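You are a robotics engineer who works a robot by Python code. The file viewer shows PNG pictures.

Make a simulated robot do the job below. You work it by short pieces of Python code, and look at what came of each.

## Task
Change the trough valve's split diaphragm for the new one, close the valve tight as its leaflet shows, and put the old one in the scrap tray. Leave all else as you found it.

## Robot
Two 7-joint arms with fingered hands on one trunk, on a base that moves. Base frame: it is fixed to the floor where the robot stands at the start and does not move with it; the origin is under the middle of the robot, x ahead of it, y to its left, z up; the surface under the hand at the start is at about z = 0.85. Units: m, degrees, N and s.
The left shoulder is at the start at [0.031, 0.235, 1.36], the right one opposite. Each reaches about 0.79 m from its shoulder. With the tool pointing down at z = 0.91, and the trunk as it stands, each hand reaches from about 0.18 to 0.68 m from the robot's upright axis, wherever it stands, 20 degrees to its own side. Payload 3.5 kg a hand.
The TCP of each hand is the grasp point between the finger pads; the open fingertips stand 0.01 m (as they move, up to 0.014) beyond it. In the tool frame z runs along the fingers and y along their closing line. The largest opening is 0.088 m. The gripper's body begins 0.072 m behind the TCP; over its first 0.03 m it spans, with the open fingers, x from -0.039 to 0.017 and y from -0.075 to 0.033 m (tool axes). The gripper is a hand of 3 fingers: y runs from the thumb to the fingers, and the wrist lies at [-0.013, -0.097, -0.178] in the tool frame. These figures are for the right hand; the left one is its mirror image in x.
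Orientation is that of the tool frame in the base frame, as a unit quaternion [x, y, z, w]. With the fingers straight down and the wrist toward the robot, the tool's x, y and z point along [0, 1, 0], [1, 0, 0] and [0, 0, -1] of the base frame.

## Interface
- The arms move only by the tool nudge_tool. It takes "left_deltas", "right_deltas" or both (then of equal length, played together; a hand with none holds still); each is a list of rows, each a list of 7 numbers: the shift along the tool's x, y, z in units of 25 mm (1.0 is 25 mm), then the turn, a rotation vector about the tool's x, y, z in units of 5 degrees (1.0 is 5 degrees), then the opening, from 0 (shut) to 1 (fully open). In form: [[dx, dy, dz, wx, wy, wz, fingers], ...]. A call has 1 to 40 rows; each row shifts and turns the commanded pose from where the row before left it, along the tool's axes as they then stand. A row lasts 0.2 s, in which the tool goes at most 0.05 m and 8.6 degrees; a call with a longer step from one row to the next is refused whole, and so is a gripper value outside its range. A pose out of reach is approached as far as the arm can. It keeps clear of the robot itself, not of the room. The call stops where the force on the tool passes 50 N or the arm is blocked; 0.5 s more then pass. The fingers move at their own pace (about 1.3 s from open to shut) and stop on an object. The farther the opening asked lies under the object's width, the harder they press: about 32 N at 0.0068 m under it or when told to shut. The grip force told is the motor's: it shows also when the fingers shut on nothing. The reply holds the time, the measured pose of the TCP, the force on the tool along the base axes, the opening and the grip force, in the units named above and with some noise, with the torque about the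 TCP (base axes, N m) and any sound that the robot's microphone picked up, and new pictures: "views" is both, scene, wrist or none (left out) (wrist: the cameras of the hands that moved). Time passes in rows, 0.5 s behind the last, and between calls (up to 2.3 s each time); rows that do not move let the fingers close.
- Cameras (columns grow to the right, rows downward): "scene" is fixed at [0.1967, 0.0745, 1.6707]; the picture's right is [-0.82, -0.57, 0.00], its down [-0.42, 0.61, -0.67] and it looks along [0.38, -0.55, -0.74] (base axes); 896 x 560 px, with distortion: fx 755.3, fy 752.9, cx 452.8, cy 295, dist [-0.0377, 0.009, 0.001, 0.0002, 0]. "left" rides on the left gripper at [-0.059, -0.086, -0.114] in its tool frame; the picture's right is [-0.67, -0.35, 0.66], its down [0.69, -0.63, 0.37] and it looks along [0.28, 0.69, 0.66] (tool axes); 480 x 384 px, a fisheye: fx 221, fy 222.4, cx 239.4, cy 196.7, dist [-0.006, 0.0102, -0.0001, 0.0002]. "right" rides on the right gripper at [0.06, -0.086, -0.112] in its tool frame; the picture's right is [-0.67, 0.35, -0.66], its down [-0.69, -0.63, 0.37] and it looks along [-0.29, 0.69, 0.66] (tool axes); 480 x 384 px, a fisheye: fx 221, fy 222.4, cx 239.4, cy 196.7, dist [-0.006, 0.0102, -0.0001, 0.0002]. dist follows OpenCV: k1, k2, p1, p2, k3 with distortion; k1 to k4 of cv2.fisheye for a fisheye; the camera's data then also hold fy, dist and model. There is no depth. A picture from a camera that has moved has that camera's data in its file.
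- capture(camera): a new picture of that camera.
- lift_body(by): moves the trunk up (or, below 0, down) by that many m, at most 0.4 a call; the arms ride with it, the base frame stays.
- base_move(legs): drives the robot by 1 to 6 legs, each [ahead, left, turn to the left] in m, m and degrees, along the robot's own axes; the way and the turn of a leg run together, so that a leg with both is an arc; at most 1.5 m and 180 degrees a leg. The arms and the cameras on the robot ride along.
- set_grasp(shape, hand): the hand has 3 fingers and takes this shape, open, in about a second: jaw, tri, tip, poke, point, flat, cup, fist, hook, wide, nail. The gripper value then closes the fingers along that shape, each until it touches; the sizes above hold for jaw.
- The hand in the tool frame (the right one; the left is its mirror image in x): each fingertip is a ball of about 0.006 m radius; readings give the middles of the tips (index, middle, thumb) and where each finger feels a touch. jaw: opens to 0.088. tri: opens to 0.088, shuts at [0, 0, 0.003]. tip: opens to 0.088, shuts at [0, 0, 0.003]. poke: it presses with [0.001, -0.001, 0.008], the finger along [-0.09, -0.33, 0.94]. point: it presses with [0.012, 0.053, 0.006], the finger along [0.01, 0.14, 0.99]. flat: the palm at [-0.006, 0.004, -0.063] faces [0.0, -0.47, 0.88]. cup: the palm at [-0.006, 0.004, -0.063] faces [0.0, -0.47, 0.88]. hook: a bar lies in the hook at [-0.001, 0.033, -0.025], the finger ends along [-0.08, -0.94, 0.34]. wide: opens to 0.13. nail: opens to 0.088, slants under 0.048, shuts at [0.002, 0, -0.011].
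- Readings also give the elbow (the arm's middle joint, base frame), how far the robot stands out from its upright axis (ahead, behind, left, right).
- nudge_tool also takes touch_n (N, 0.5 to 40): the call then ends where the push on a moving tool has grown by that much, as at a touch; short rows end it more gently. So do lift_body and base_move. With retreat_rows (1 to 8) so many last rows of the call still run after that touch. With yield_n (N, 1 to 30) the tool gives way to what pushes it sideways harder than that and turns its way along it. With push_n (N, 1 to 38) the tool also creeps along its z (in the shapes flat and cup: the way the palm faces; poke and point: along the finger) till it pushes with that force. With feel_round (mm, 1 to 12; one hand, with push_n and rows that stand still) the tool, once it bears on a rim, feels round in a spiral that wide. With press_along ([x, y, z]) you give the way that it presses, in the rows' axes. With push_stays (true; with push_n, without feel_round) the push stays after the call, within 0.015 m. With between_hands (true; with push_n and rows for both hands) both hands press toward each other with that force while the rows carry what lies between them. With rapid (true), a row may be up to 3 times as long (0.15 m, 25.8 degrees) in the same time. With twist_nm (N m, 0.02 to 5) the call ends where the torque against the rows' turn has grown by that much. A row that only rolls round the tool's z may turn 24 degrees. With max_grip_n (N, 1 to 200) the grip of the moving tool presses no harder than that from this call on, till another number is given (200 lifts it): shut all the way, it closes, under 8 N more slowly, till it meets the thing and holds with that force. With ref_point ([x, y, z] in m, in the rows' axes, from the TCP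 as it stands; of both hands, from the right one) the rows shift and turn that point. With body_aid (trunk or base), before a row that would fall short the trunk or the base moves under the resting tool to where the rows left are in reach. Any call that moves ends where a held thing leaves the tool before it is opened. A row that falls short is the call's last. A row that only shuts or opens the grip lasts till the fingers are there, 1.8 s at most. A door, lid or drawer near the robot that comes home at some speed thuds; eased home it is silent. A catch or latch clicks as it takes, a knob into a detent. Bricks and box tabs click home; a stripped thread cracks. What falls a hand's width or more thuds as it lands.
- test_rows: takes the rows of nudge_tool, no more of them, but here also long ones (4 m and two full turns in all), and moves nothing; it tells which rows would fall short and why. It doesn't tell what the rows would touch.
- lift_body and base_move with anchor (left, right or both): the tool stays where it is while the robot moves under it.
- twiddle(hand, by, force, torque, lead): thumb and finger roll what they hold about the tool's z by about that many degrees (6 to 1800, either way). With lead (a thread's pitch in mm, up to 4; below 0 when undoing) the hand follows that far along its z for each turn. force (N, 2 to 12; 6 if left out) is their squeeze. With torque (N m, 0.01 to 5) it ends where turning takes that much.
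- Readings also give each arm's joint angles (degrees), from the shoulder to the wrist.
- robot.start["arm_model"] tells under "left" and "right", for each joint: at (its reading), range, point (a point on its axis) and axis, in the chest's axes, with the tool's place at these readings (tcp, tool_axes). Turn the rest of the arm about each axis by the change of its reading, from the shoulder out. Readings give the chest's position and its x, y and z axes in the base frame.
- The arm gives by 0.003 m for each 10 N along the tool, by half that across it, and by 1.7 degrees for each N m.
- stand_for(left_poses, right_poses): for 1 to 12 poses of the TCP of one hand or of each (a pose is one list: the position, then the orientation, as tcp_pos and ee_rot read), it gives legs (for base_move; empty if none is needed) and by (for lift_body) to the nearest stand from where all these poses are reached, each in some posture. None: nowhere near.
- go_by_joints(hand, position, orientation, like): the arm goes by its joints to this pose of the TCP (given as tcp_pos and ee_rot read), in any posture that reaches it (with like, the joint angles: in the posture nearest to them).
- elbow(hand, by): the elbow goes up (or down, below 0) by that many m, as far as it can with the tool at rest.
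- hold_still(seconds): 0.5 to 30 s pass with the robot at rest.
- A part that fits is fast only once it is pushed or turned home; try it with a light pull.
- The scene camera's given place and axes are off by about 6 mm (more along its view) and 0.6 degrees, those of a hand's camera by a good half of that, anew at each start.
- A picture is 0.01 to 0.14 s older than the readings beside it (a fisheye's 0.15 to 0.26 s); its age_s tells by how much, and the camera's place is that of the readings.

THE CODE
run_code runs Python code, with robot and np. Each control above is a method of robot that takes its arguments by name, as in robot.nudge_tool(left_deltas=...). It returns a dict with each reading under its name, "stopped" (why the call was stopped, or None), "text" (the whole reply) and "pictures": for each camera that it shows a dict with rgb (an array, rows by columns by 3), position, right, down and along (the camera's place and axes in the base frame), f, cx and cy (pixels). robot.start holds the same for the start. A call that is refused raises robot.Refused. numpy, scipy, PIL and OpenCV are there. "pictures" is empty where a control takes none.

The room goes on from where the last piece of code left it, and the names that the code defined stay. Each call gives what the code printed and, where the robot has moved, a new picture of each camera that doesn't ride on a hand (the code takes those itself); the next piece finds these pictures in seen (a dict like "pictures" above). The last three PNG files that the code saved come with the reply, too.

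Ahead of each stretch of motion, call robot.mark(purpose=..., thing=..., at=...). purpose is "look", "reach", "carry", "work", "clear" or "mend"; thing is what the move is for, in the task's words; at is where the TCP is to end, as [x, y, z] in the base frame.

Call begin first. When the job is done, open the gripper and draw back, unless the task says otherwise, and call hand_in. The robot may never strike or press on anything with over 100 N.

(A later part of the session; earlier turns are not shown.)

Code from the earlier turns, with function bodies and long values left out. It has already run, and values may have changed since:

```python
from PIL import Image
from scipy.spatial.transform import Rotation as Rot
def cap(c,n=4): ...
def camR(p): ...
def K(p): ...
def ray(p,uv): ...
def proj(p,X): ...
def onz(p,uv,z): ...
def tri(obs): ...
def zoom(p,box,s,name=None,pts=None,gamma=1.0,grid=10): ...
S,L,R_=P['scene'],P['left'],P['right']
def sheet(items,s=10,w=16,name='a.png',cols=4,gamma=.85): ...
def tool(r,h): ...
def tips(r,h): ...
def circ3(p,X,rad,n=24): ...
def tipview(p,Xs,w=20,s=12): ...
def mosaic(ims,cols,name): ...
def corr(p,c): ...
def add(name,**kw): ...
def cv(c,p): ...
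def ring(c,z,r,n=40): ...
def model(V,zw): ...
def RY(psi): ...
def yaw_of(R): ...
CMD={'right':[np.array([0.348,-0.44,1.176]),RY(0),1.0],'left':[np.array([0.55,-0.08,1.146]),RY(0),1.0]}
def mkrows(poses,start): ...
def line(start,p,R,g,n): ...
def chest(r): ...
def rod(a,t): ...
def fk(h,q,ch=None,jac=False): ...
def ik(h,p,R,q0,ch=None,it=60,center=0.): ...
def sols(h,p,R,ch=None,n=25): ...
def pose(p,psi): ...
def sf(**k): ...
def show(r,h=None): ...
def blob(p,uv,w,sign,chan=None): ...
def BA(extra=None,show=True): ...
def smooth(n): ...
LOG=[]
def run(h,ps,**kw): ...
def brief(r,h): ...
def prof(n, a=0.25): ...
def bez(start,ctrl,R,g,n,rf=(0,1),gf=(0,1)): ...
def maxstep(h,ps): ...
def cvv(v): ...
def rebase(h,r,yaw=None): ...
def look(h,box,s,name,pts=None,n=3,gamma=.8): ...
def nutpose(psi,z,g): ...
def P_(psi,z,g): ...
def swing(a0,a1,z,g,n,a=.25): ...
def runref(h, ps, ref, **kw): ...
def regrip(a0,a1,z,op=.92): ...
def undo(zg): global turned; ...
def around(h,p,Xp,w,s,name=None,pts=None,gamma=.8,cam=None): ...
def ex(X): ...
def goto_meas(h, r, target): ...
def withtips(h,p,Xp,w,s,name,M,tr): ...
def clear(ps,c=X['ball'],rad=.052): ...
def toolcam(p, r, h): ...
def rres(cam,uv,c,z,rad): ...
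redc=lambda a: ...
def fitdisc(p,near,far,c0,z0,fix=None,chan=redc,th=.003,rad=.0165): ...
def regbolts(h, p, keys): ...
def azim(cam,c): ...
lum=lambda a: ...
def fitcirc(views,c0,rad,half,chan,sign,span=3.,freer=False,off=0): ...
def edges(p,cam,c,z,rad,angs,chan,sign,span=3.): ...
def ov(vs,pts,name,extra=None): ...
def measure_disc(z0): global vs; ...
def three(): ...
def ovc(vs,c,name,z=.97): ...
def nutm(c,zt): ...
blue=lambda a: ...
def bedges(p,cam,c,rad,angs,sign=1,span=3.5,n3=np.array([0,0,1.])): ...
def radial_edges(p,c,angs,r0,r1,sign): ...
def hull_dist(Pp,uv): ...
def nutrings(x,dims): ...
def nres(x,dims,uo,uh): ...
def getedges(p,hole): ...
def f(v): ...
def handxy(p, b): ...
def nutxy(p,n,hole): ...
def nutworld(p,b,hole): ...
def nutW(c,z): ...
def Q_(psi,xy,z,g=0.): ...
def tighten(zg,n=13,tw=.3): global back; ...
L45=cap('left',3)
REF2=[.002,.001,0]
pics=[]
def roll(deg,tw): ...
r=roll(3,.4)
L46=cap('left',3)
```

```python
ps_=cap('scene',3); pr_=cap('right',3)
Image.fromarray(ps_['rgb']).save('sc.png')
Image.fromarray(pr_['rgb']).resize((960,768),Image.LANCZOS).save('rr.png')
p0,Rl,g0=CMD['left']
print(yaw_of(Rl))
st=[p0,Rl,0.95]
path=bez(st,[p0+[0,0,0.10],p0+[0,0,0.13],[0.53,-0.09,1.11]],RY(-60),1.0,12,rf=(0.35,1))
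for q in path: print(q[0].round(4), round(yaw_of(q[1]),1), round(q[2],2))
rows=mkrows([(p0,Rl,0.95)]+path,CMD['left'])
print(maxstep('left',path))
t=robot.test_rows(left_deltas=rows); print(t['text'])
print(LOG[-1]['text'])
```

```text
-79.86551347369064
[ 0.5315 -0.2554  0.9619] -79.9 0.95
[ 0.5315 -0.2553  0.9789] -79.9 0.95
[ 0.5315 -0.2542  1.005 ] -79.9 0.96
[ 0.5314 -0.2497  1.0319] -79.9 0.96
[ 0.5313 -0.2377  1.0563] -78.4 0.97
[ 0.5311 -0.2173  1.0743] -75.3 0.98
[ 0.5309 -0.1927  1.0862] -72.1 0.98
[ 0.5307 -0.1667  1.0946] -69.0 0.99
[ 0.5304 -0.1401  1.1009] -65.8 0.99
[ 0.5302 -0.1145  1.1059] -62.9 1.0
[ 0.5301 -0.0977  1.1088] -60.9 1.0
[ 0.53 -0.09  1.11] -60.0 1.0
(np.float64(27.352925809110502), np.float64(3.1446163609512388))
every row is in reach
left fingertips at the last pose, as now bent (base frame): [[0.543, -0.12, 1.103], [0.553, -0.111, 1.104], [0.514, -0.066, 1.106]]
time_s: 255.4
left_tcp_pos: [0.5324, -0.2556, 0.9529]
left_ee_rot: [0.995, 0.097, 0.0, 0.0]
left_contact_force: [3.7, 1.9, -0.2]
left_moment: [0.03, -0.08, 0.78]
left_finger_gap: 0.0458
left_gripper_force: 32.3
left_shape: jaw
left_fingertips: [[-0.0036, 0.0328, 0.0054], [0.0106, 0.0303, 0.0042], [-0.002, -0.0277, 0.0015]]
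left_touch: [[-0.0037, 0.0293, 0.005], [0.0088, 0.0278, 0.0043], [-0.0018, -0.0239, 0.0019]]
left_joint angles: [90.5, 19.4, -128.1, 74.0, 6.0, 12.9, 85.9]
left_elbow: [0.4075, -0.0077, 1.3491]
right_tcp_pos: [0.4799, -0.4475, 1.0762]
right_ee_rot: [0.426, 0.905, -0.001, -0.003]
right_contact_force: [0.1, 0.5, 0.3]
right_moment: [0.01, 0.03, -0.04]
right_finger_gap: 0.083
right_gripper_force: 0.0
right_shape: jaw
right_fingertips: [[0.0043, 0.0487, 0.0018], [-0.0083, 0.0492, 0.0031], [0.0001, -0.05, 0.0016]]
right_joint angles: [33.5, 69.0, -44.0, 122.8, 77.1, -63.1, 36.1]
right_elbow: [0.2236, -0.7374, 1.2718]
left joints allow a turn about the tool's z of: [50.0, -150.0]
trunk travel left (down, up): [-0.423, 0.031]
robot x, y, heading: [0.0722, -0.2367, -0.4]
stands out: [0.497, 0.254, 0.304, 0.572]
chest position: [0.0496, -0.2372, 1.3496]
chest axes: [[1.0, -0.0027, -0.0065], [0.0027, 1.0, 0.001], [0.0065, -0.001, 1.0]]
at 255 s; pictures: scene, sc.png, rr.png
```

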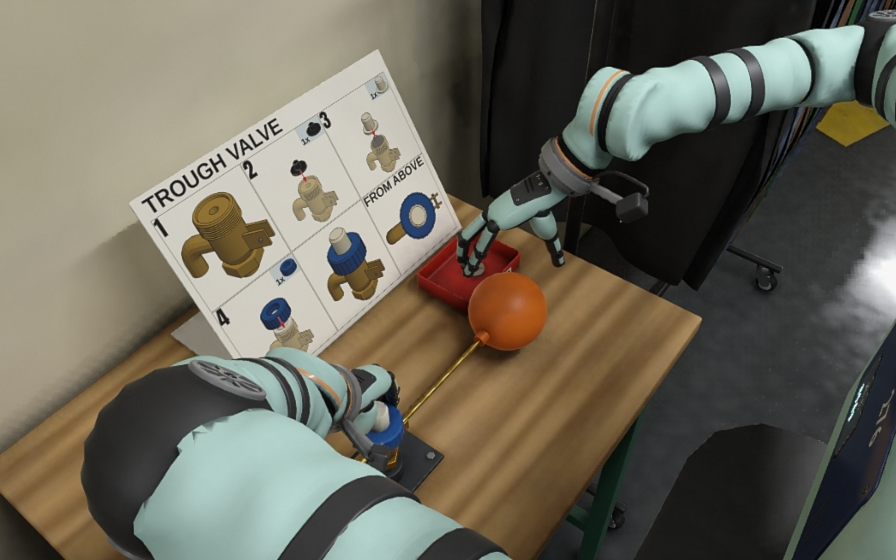

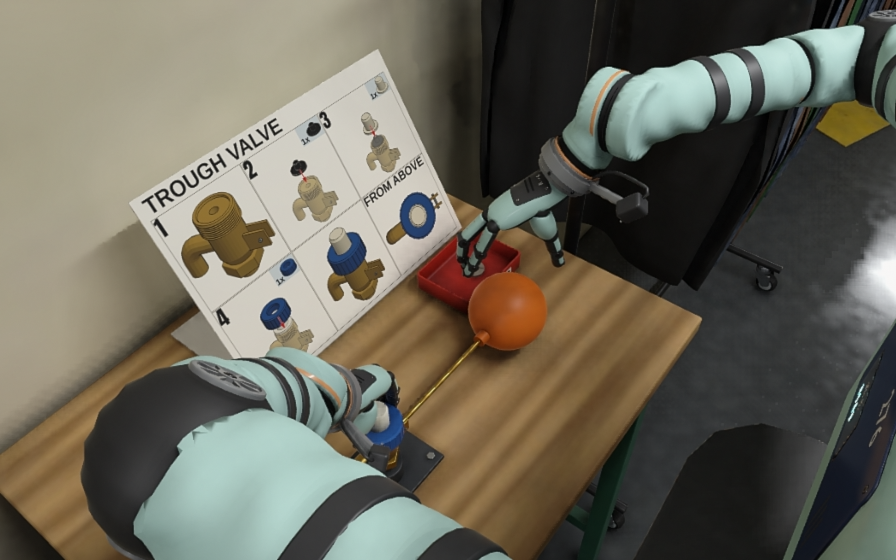

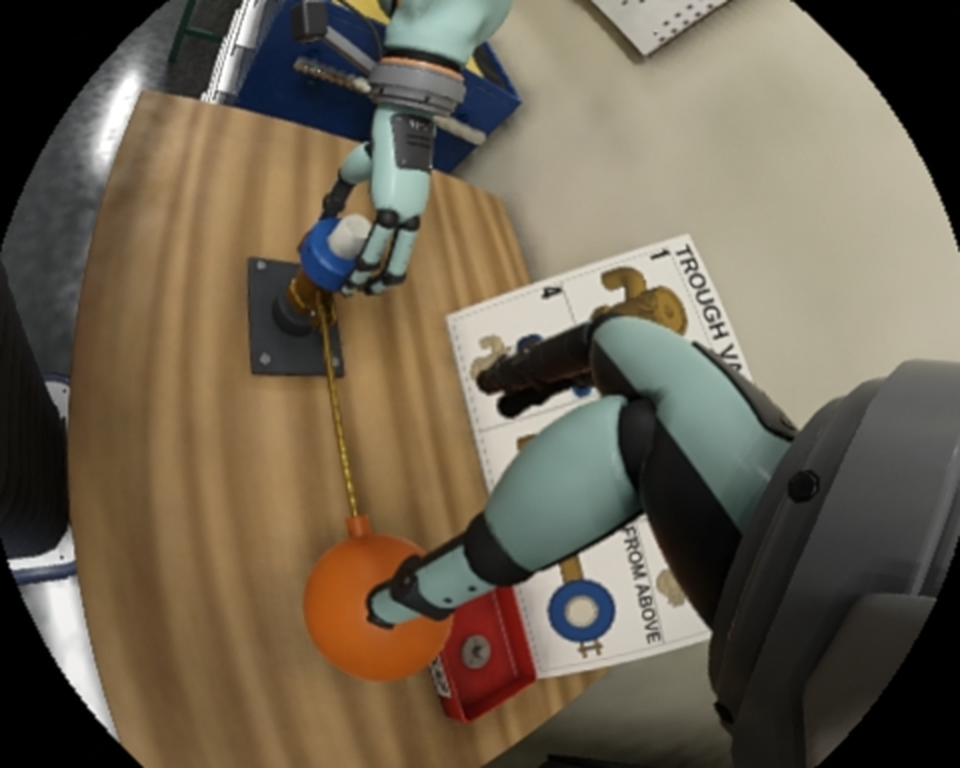

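```python
robot.mark(purpose='clear',thing='ring nut of the trough valve',at=[0.53,-0.09,1.11])
r=run('left',[(p0,Rl,0.95)]+path,views='both')
brief(r,'left')
ps_=cap('scene',4); pr_=cap('right',4); pl_=cap('left',4)
Image.fromarray(pr_['rgb']).resize((960,768),Image.LANCZOS).save('rr.png')
Image.fromarray(pl_['rgb']).resize((960,768),Image.LANCZOS).save('ll.png')
```

```text
t 259.5 stopped: None | p [ 0.5307 -0.0895  1.108 ] yaw -60.2 tilt [ 0.09 -0.33] err [ 0.7  0.5 -2. ] F [0.2, 0.3, -0.2] M [0.0, -0.01, 0.02] gap 0.0826 grip 0.1
    left_fingertips: [[-0.0057, 0.0477, 0.003], [0.0093, 0.0499, 0.0037], [0.0001, -0.0501, 0.0012]]
    left joints allow a turn about the tool's z of: [360.0, -150.0]
at 260 s; pictures: scene, rr.png, ll.png
```

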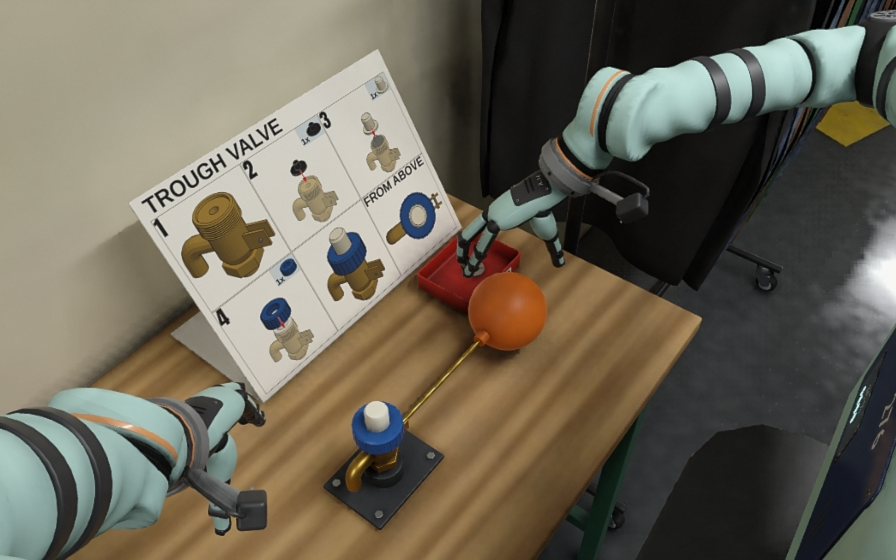

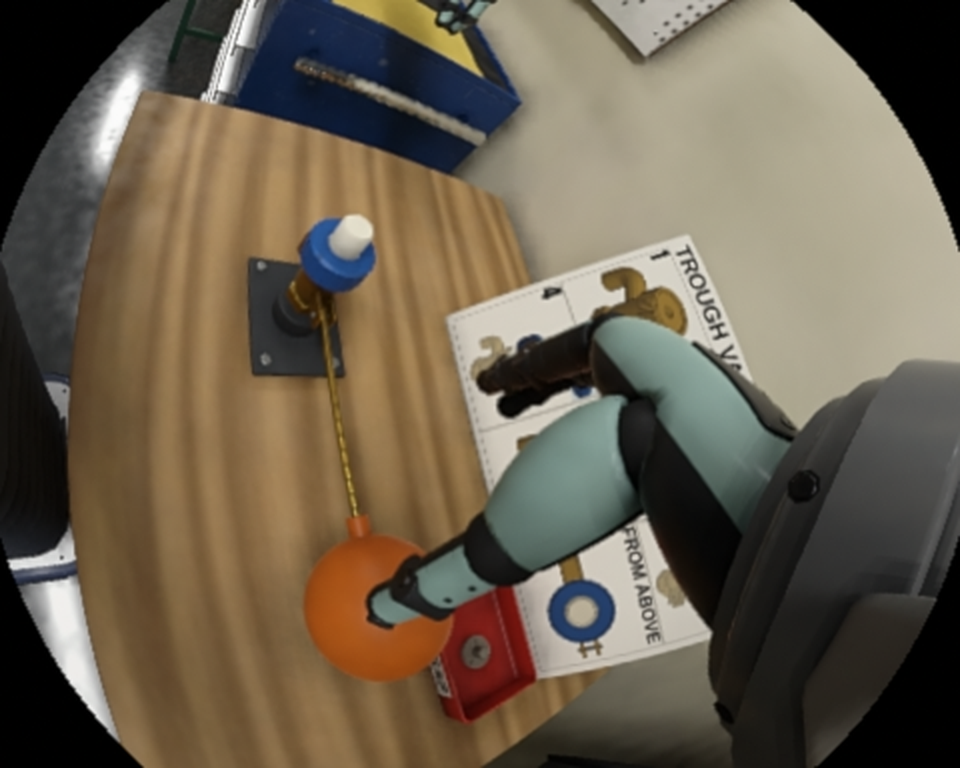

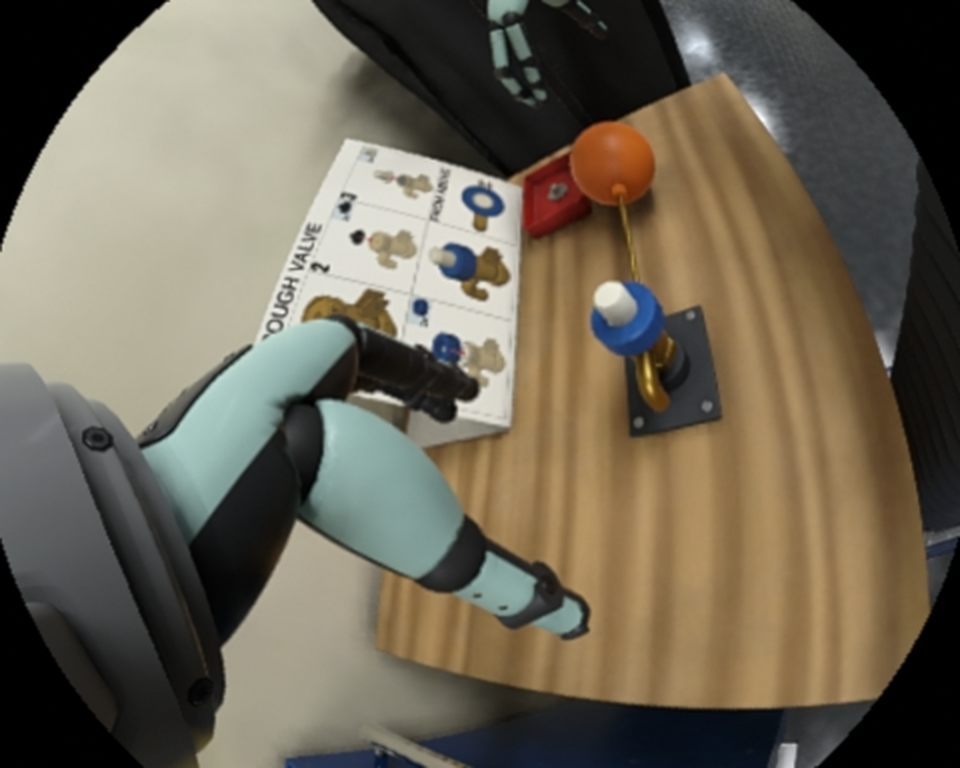

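```python
ps_=cap('scene',8)
Srgb=S['rgb'] if isinstance(S,dict) else np.array(S)
a=Image.fromarray(Srgb); b=Image.fromarray(ps_['rgb'])
box=(330,385,440,505)
mosaic([a.crop(box).resize((880,960),Image.LANCZOS),b.crop(box).resize((880,960),Image.LANCZOS)],2,'cmp.png')
mosaic([a,b],2,'cmp2.png')
d=np.abs(Srgb.astype(float)-ps_['rgb'].astype(float)).mean(2)
Image.fromarray(np.clip(d*4,0,255).astype(np.uint8)).resize((1792,1120)).save('diff.png')
```

```text
at 260 s; pictures: cmp.png, cmp2.png, diff.png
```

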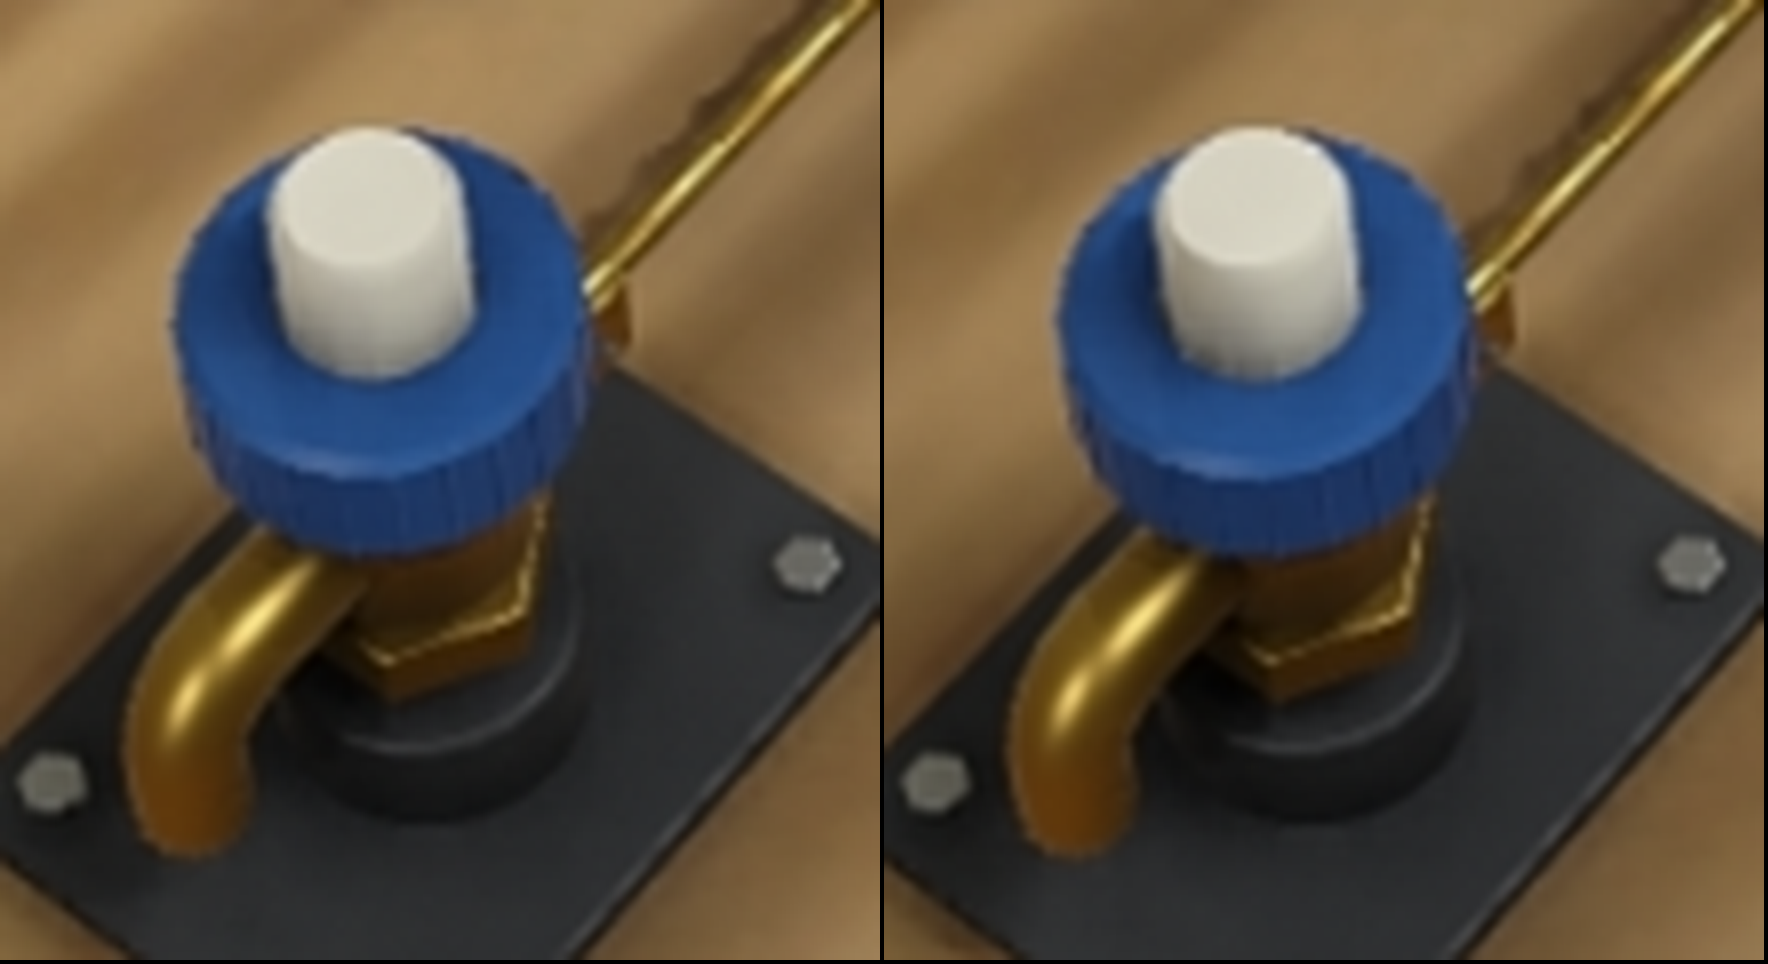

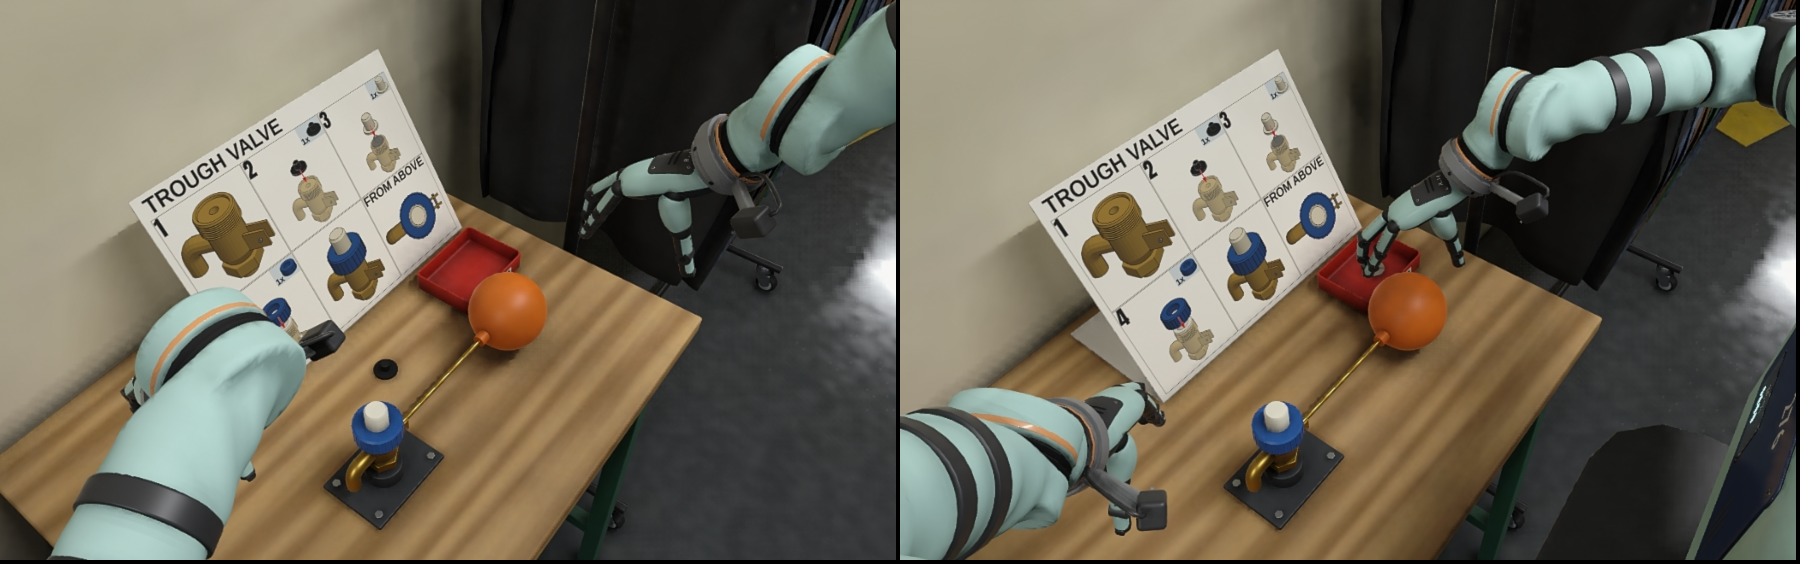

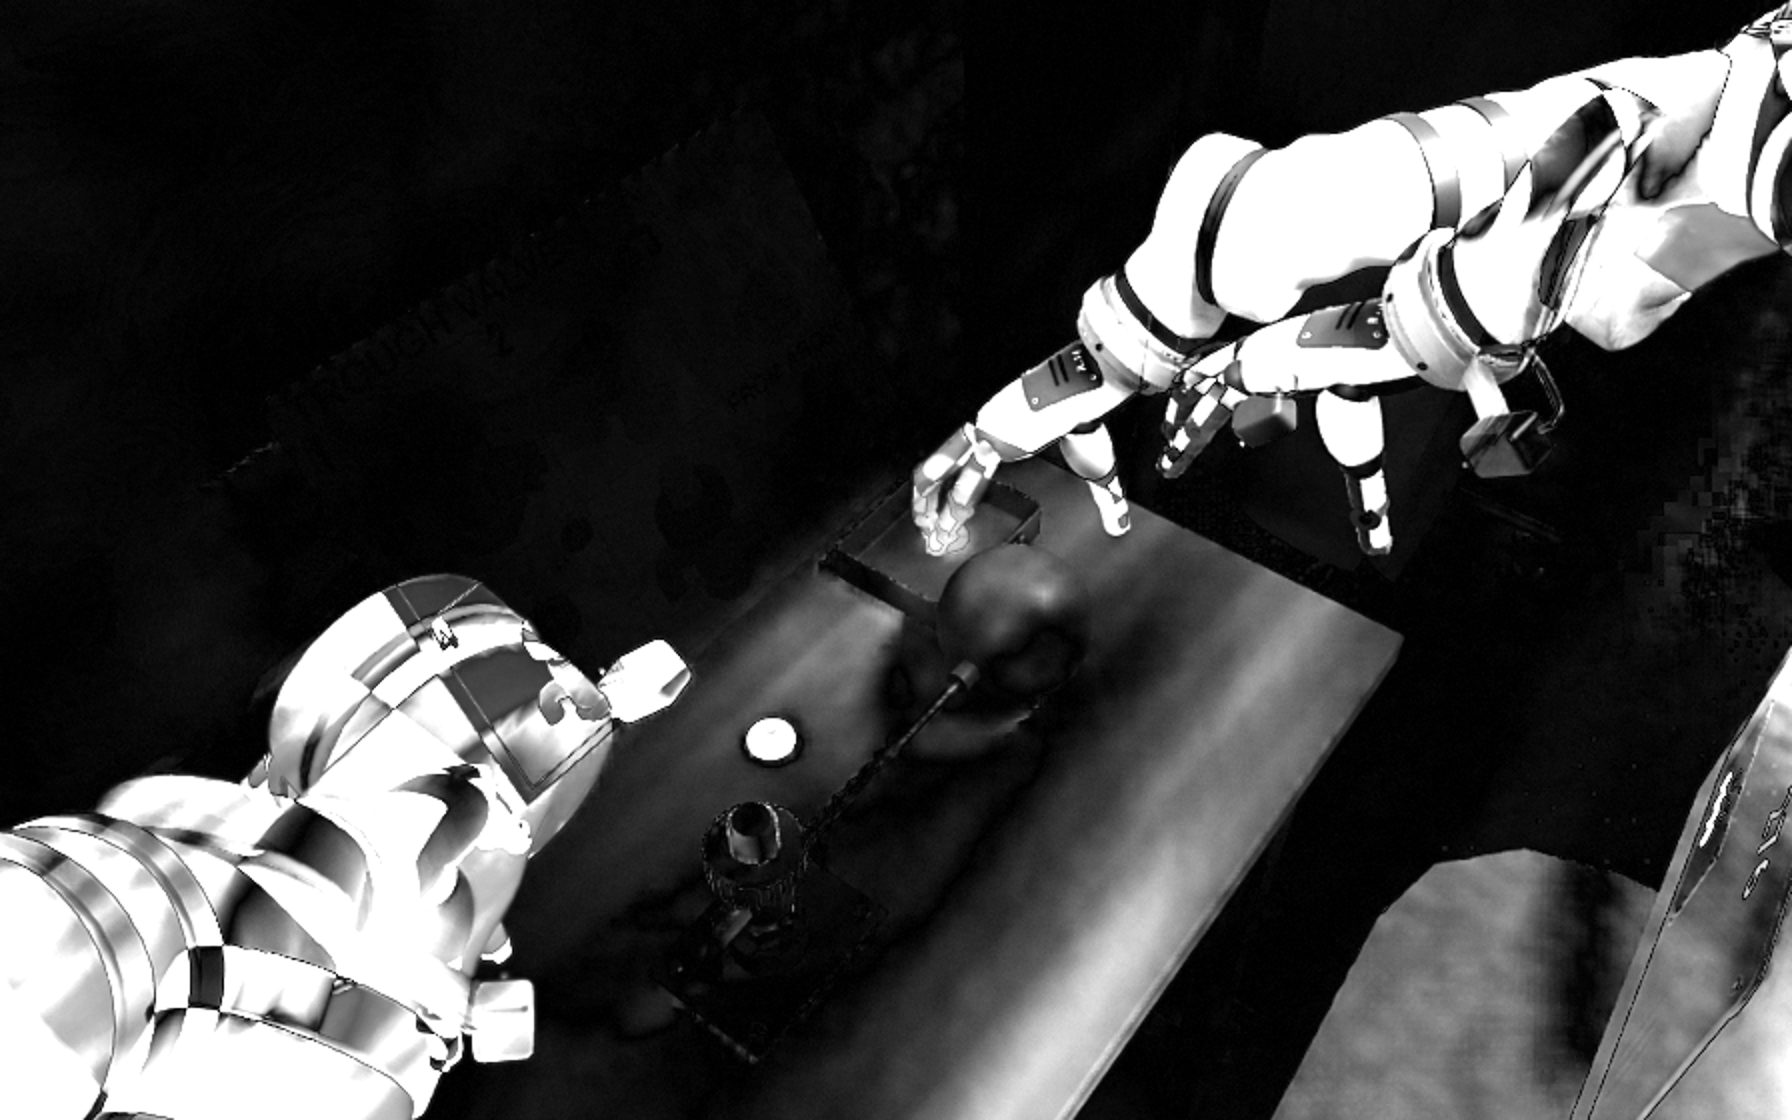

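Request:
hand_in()

```text
Handed in.
```

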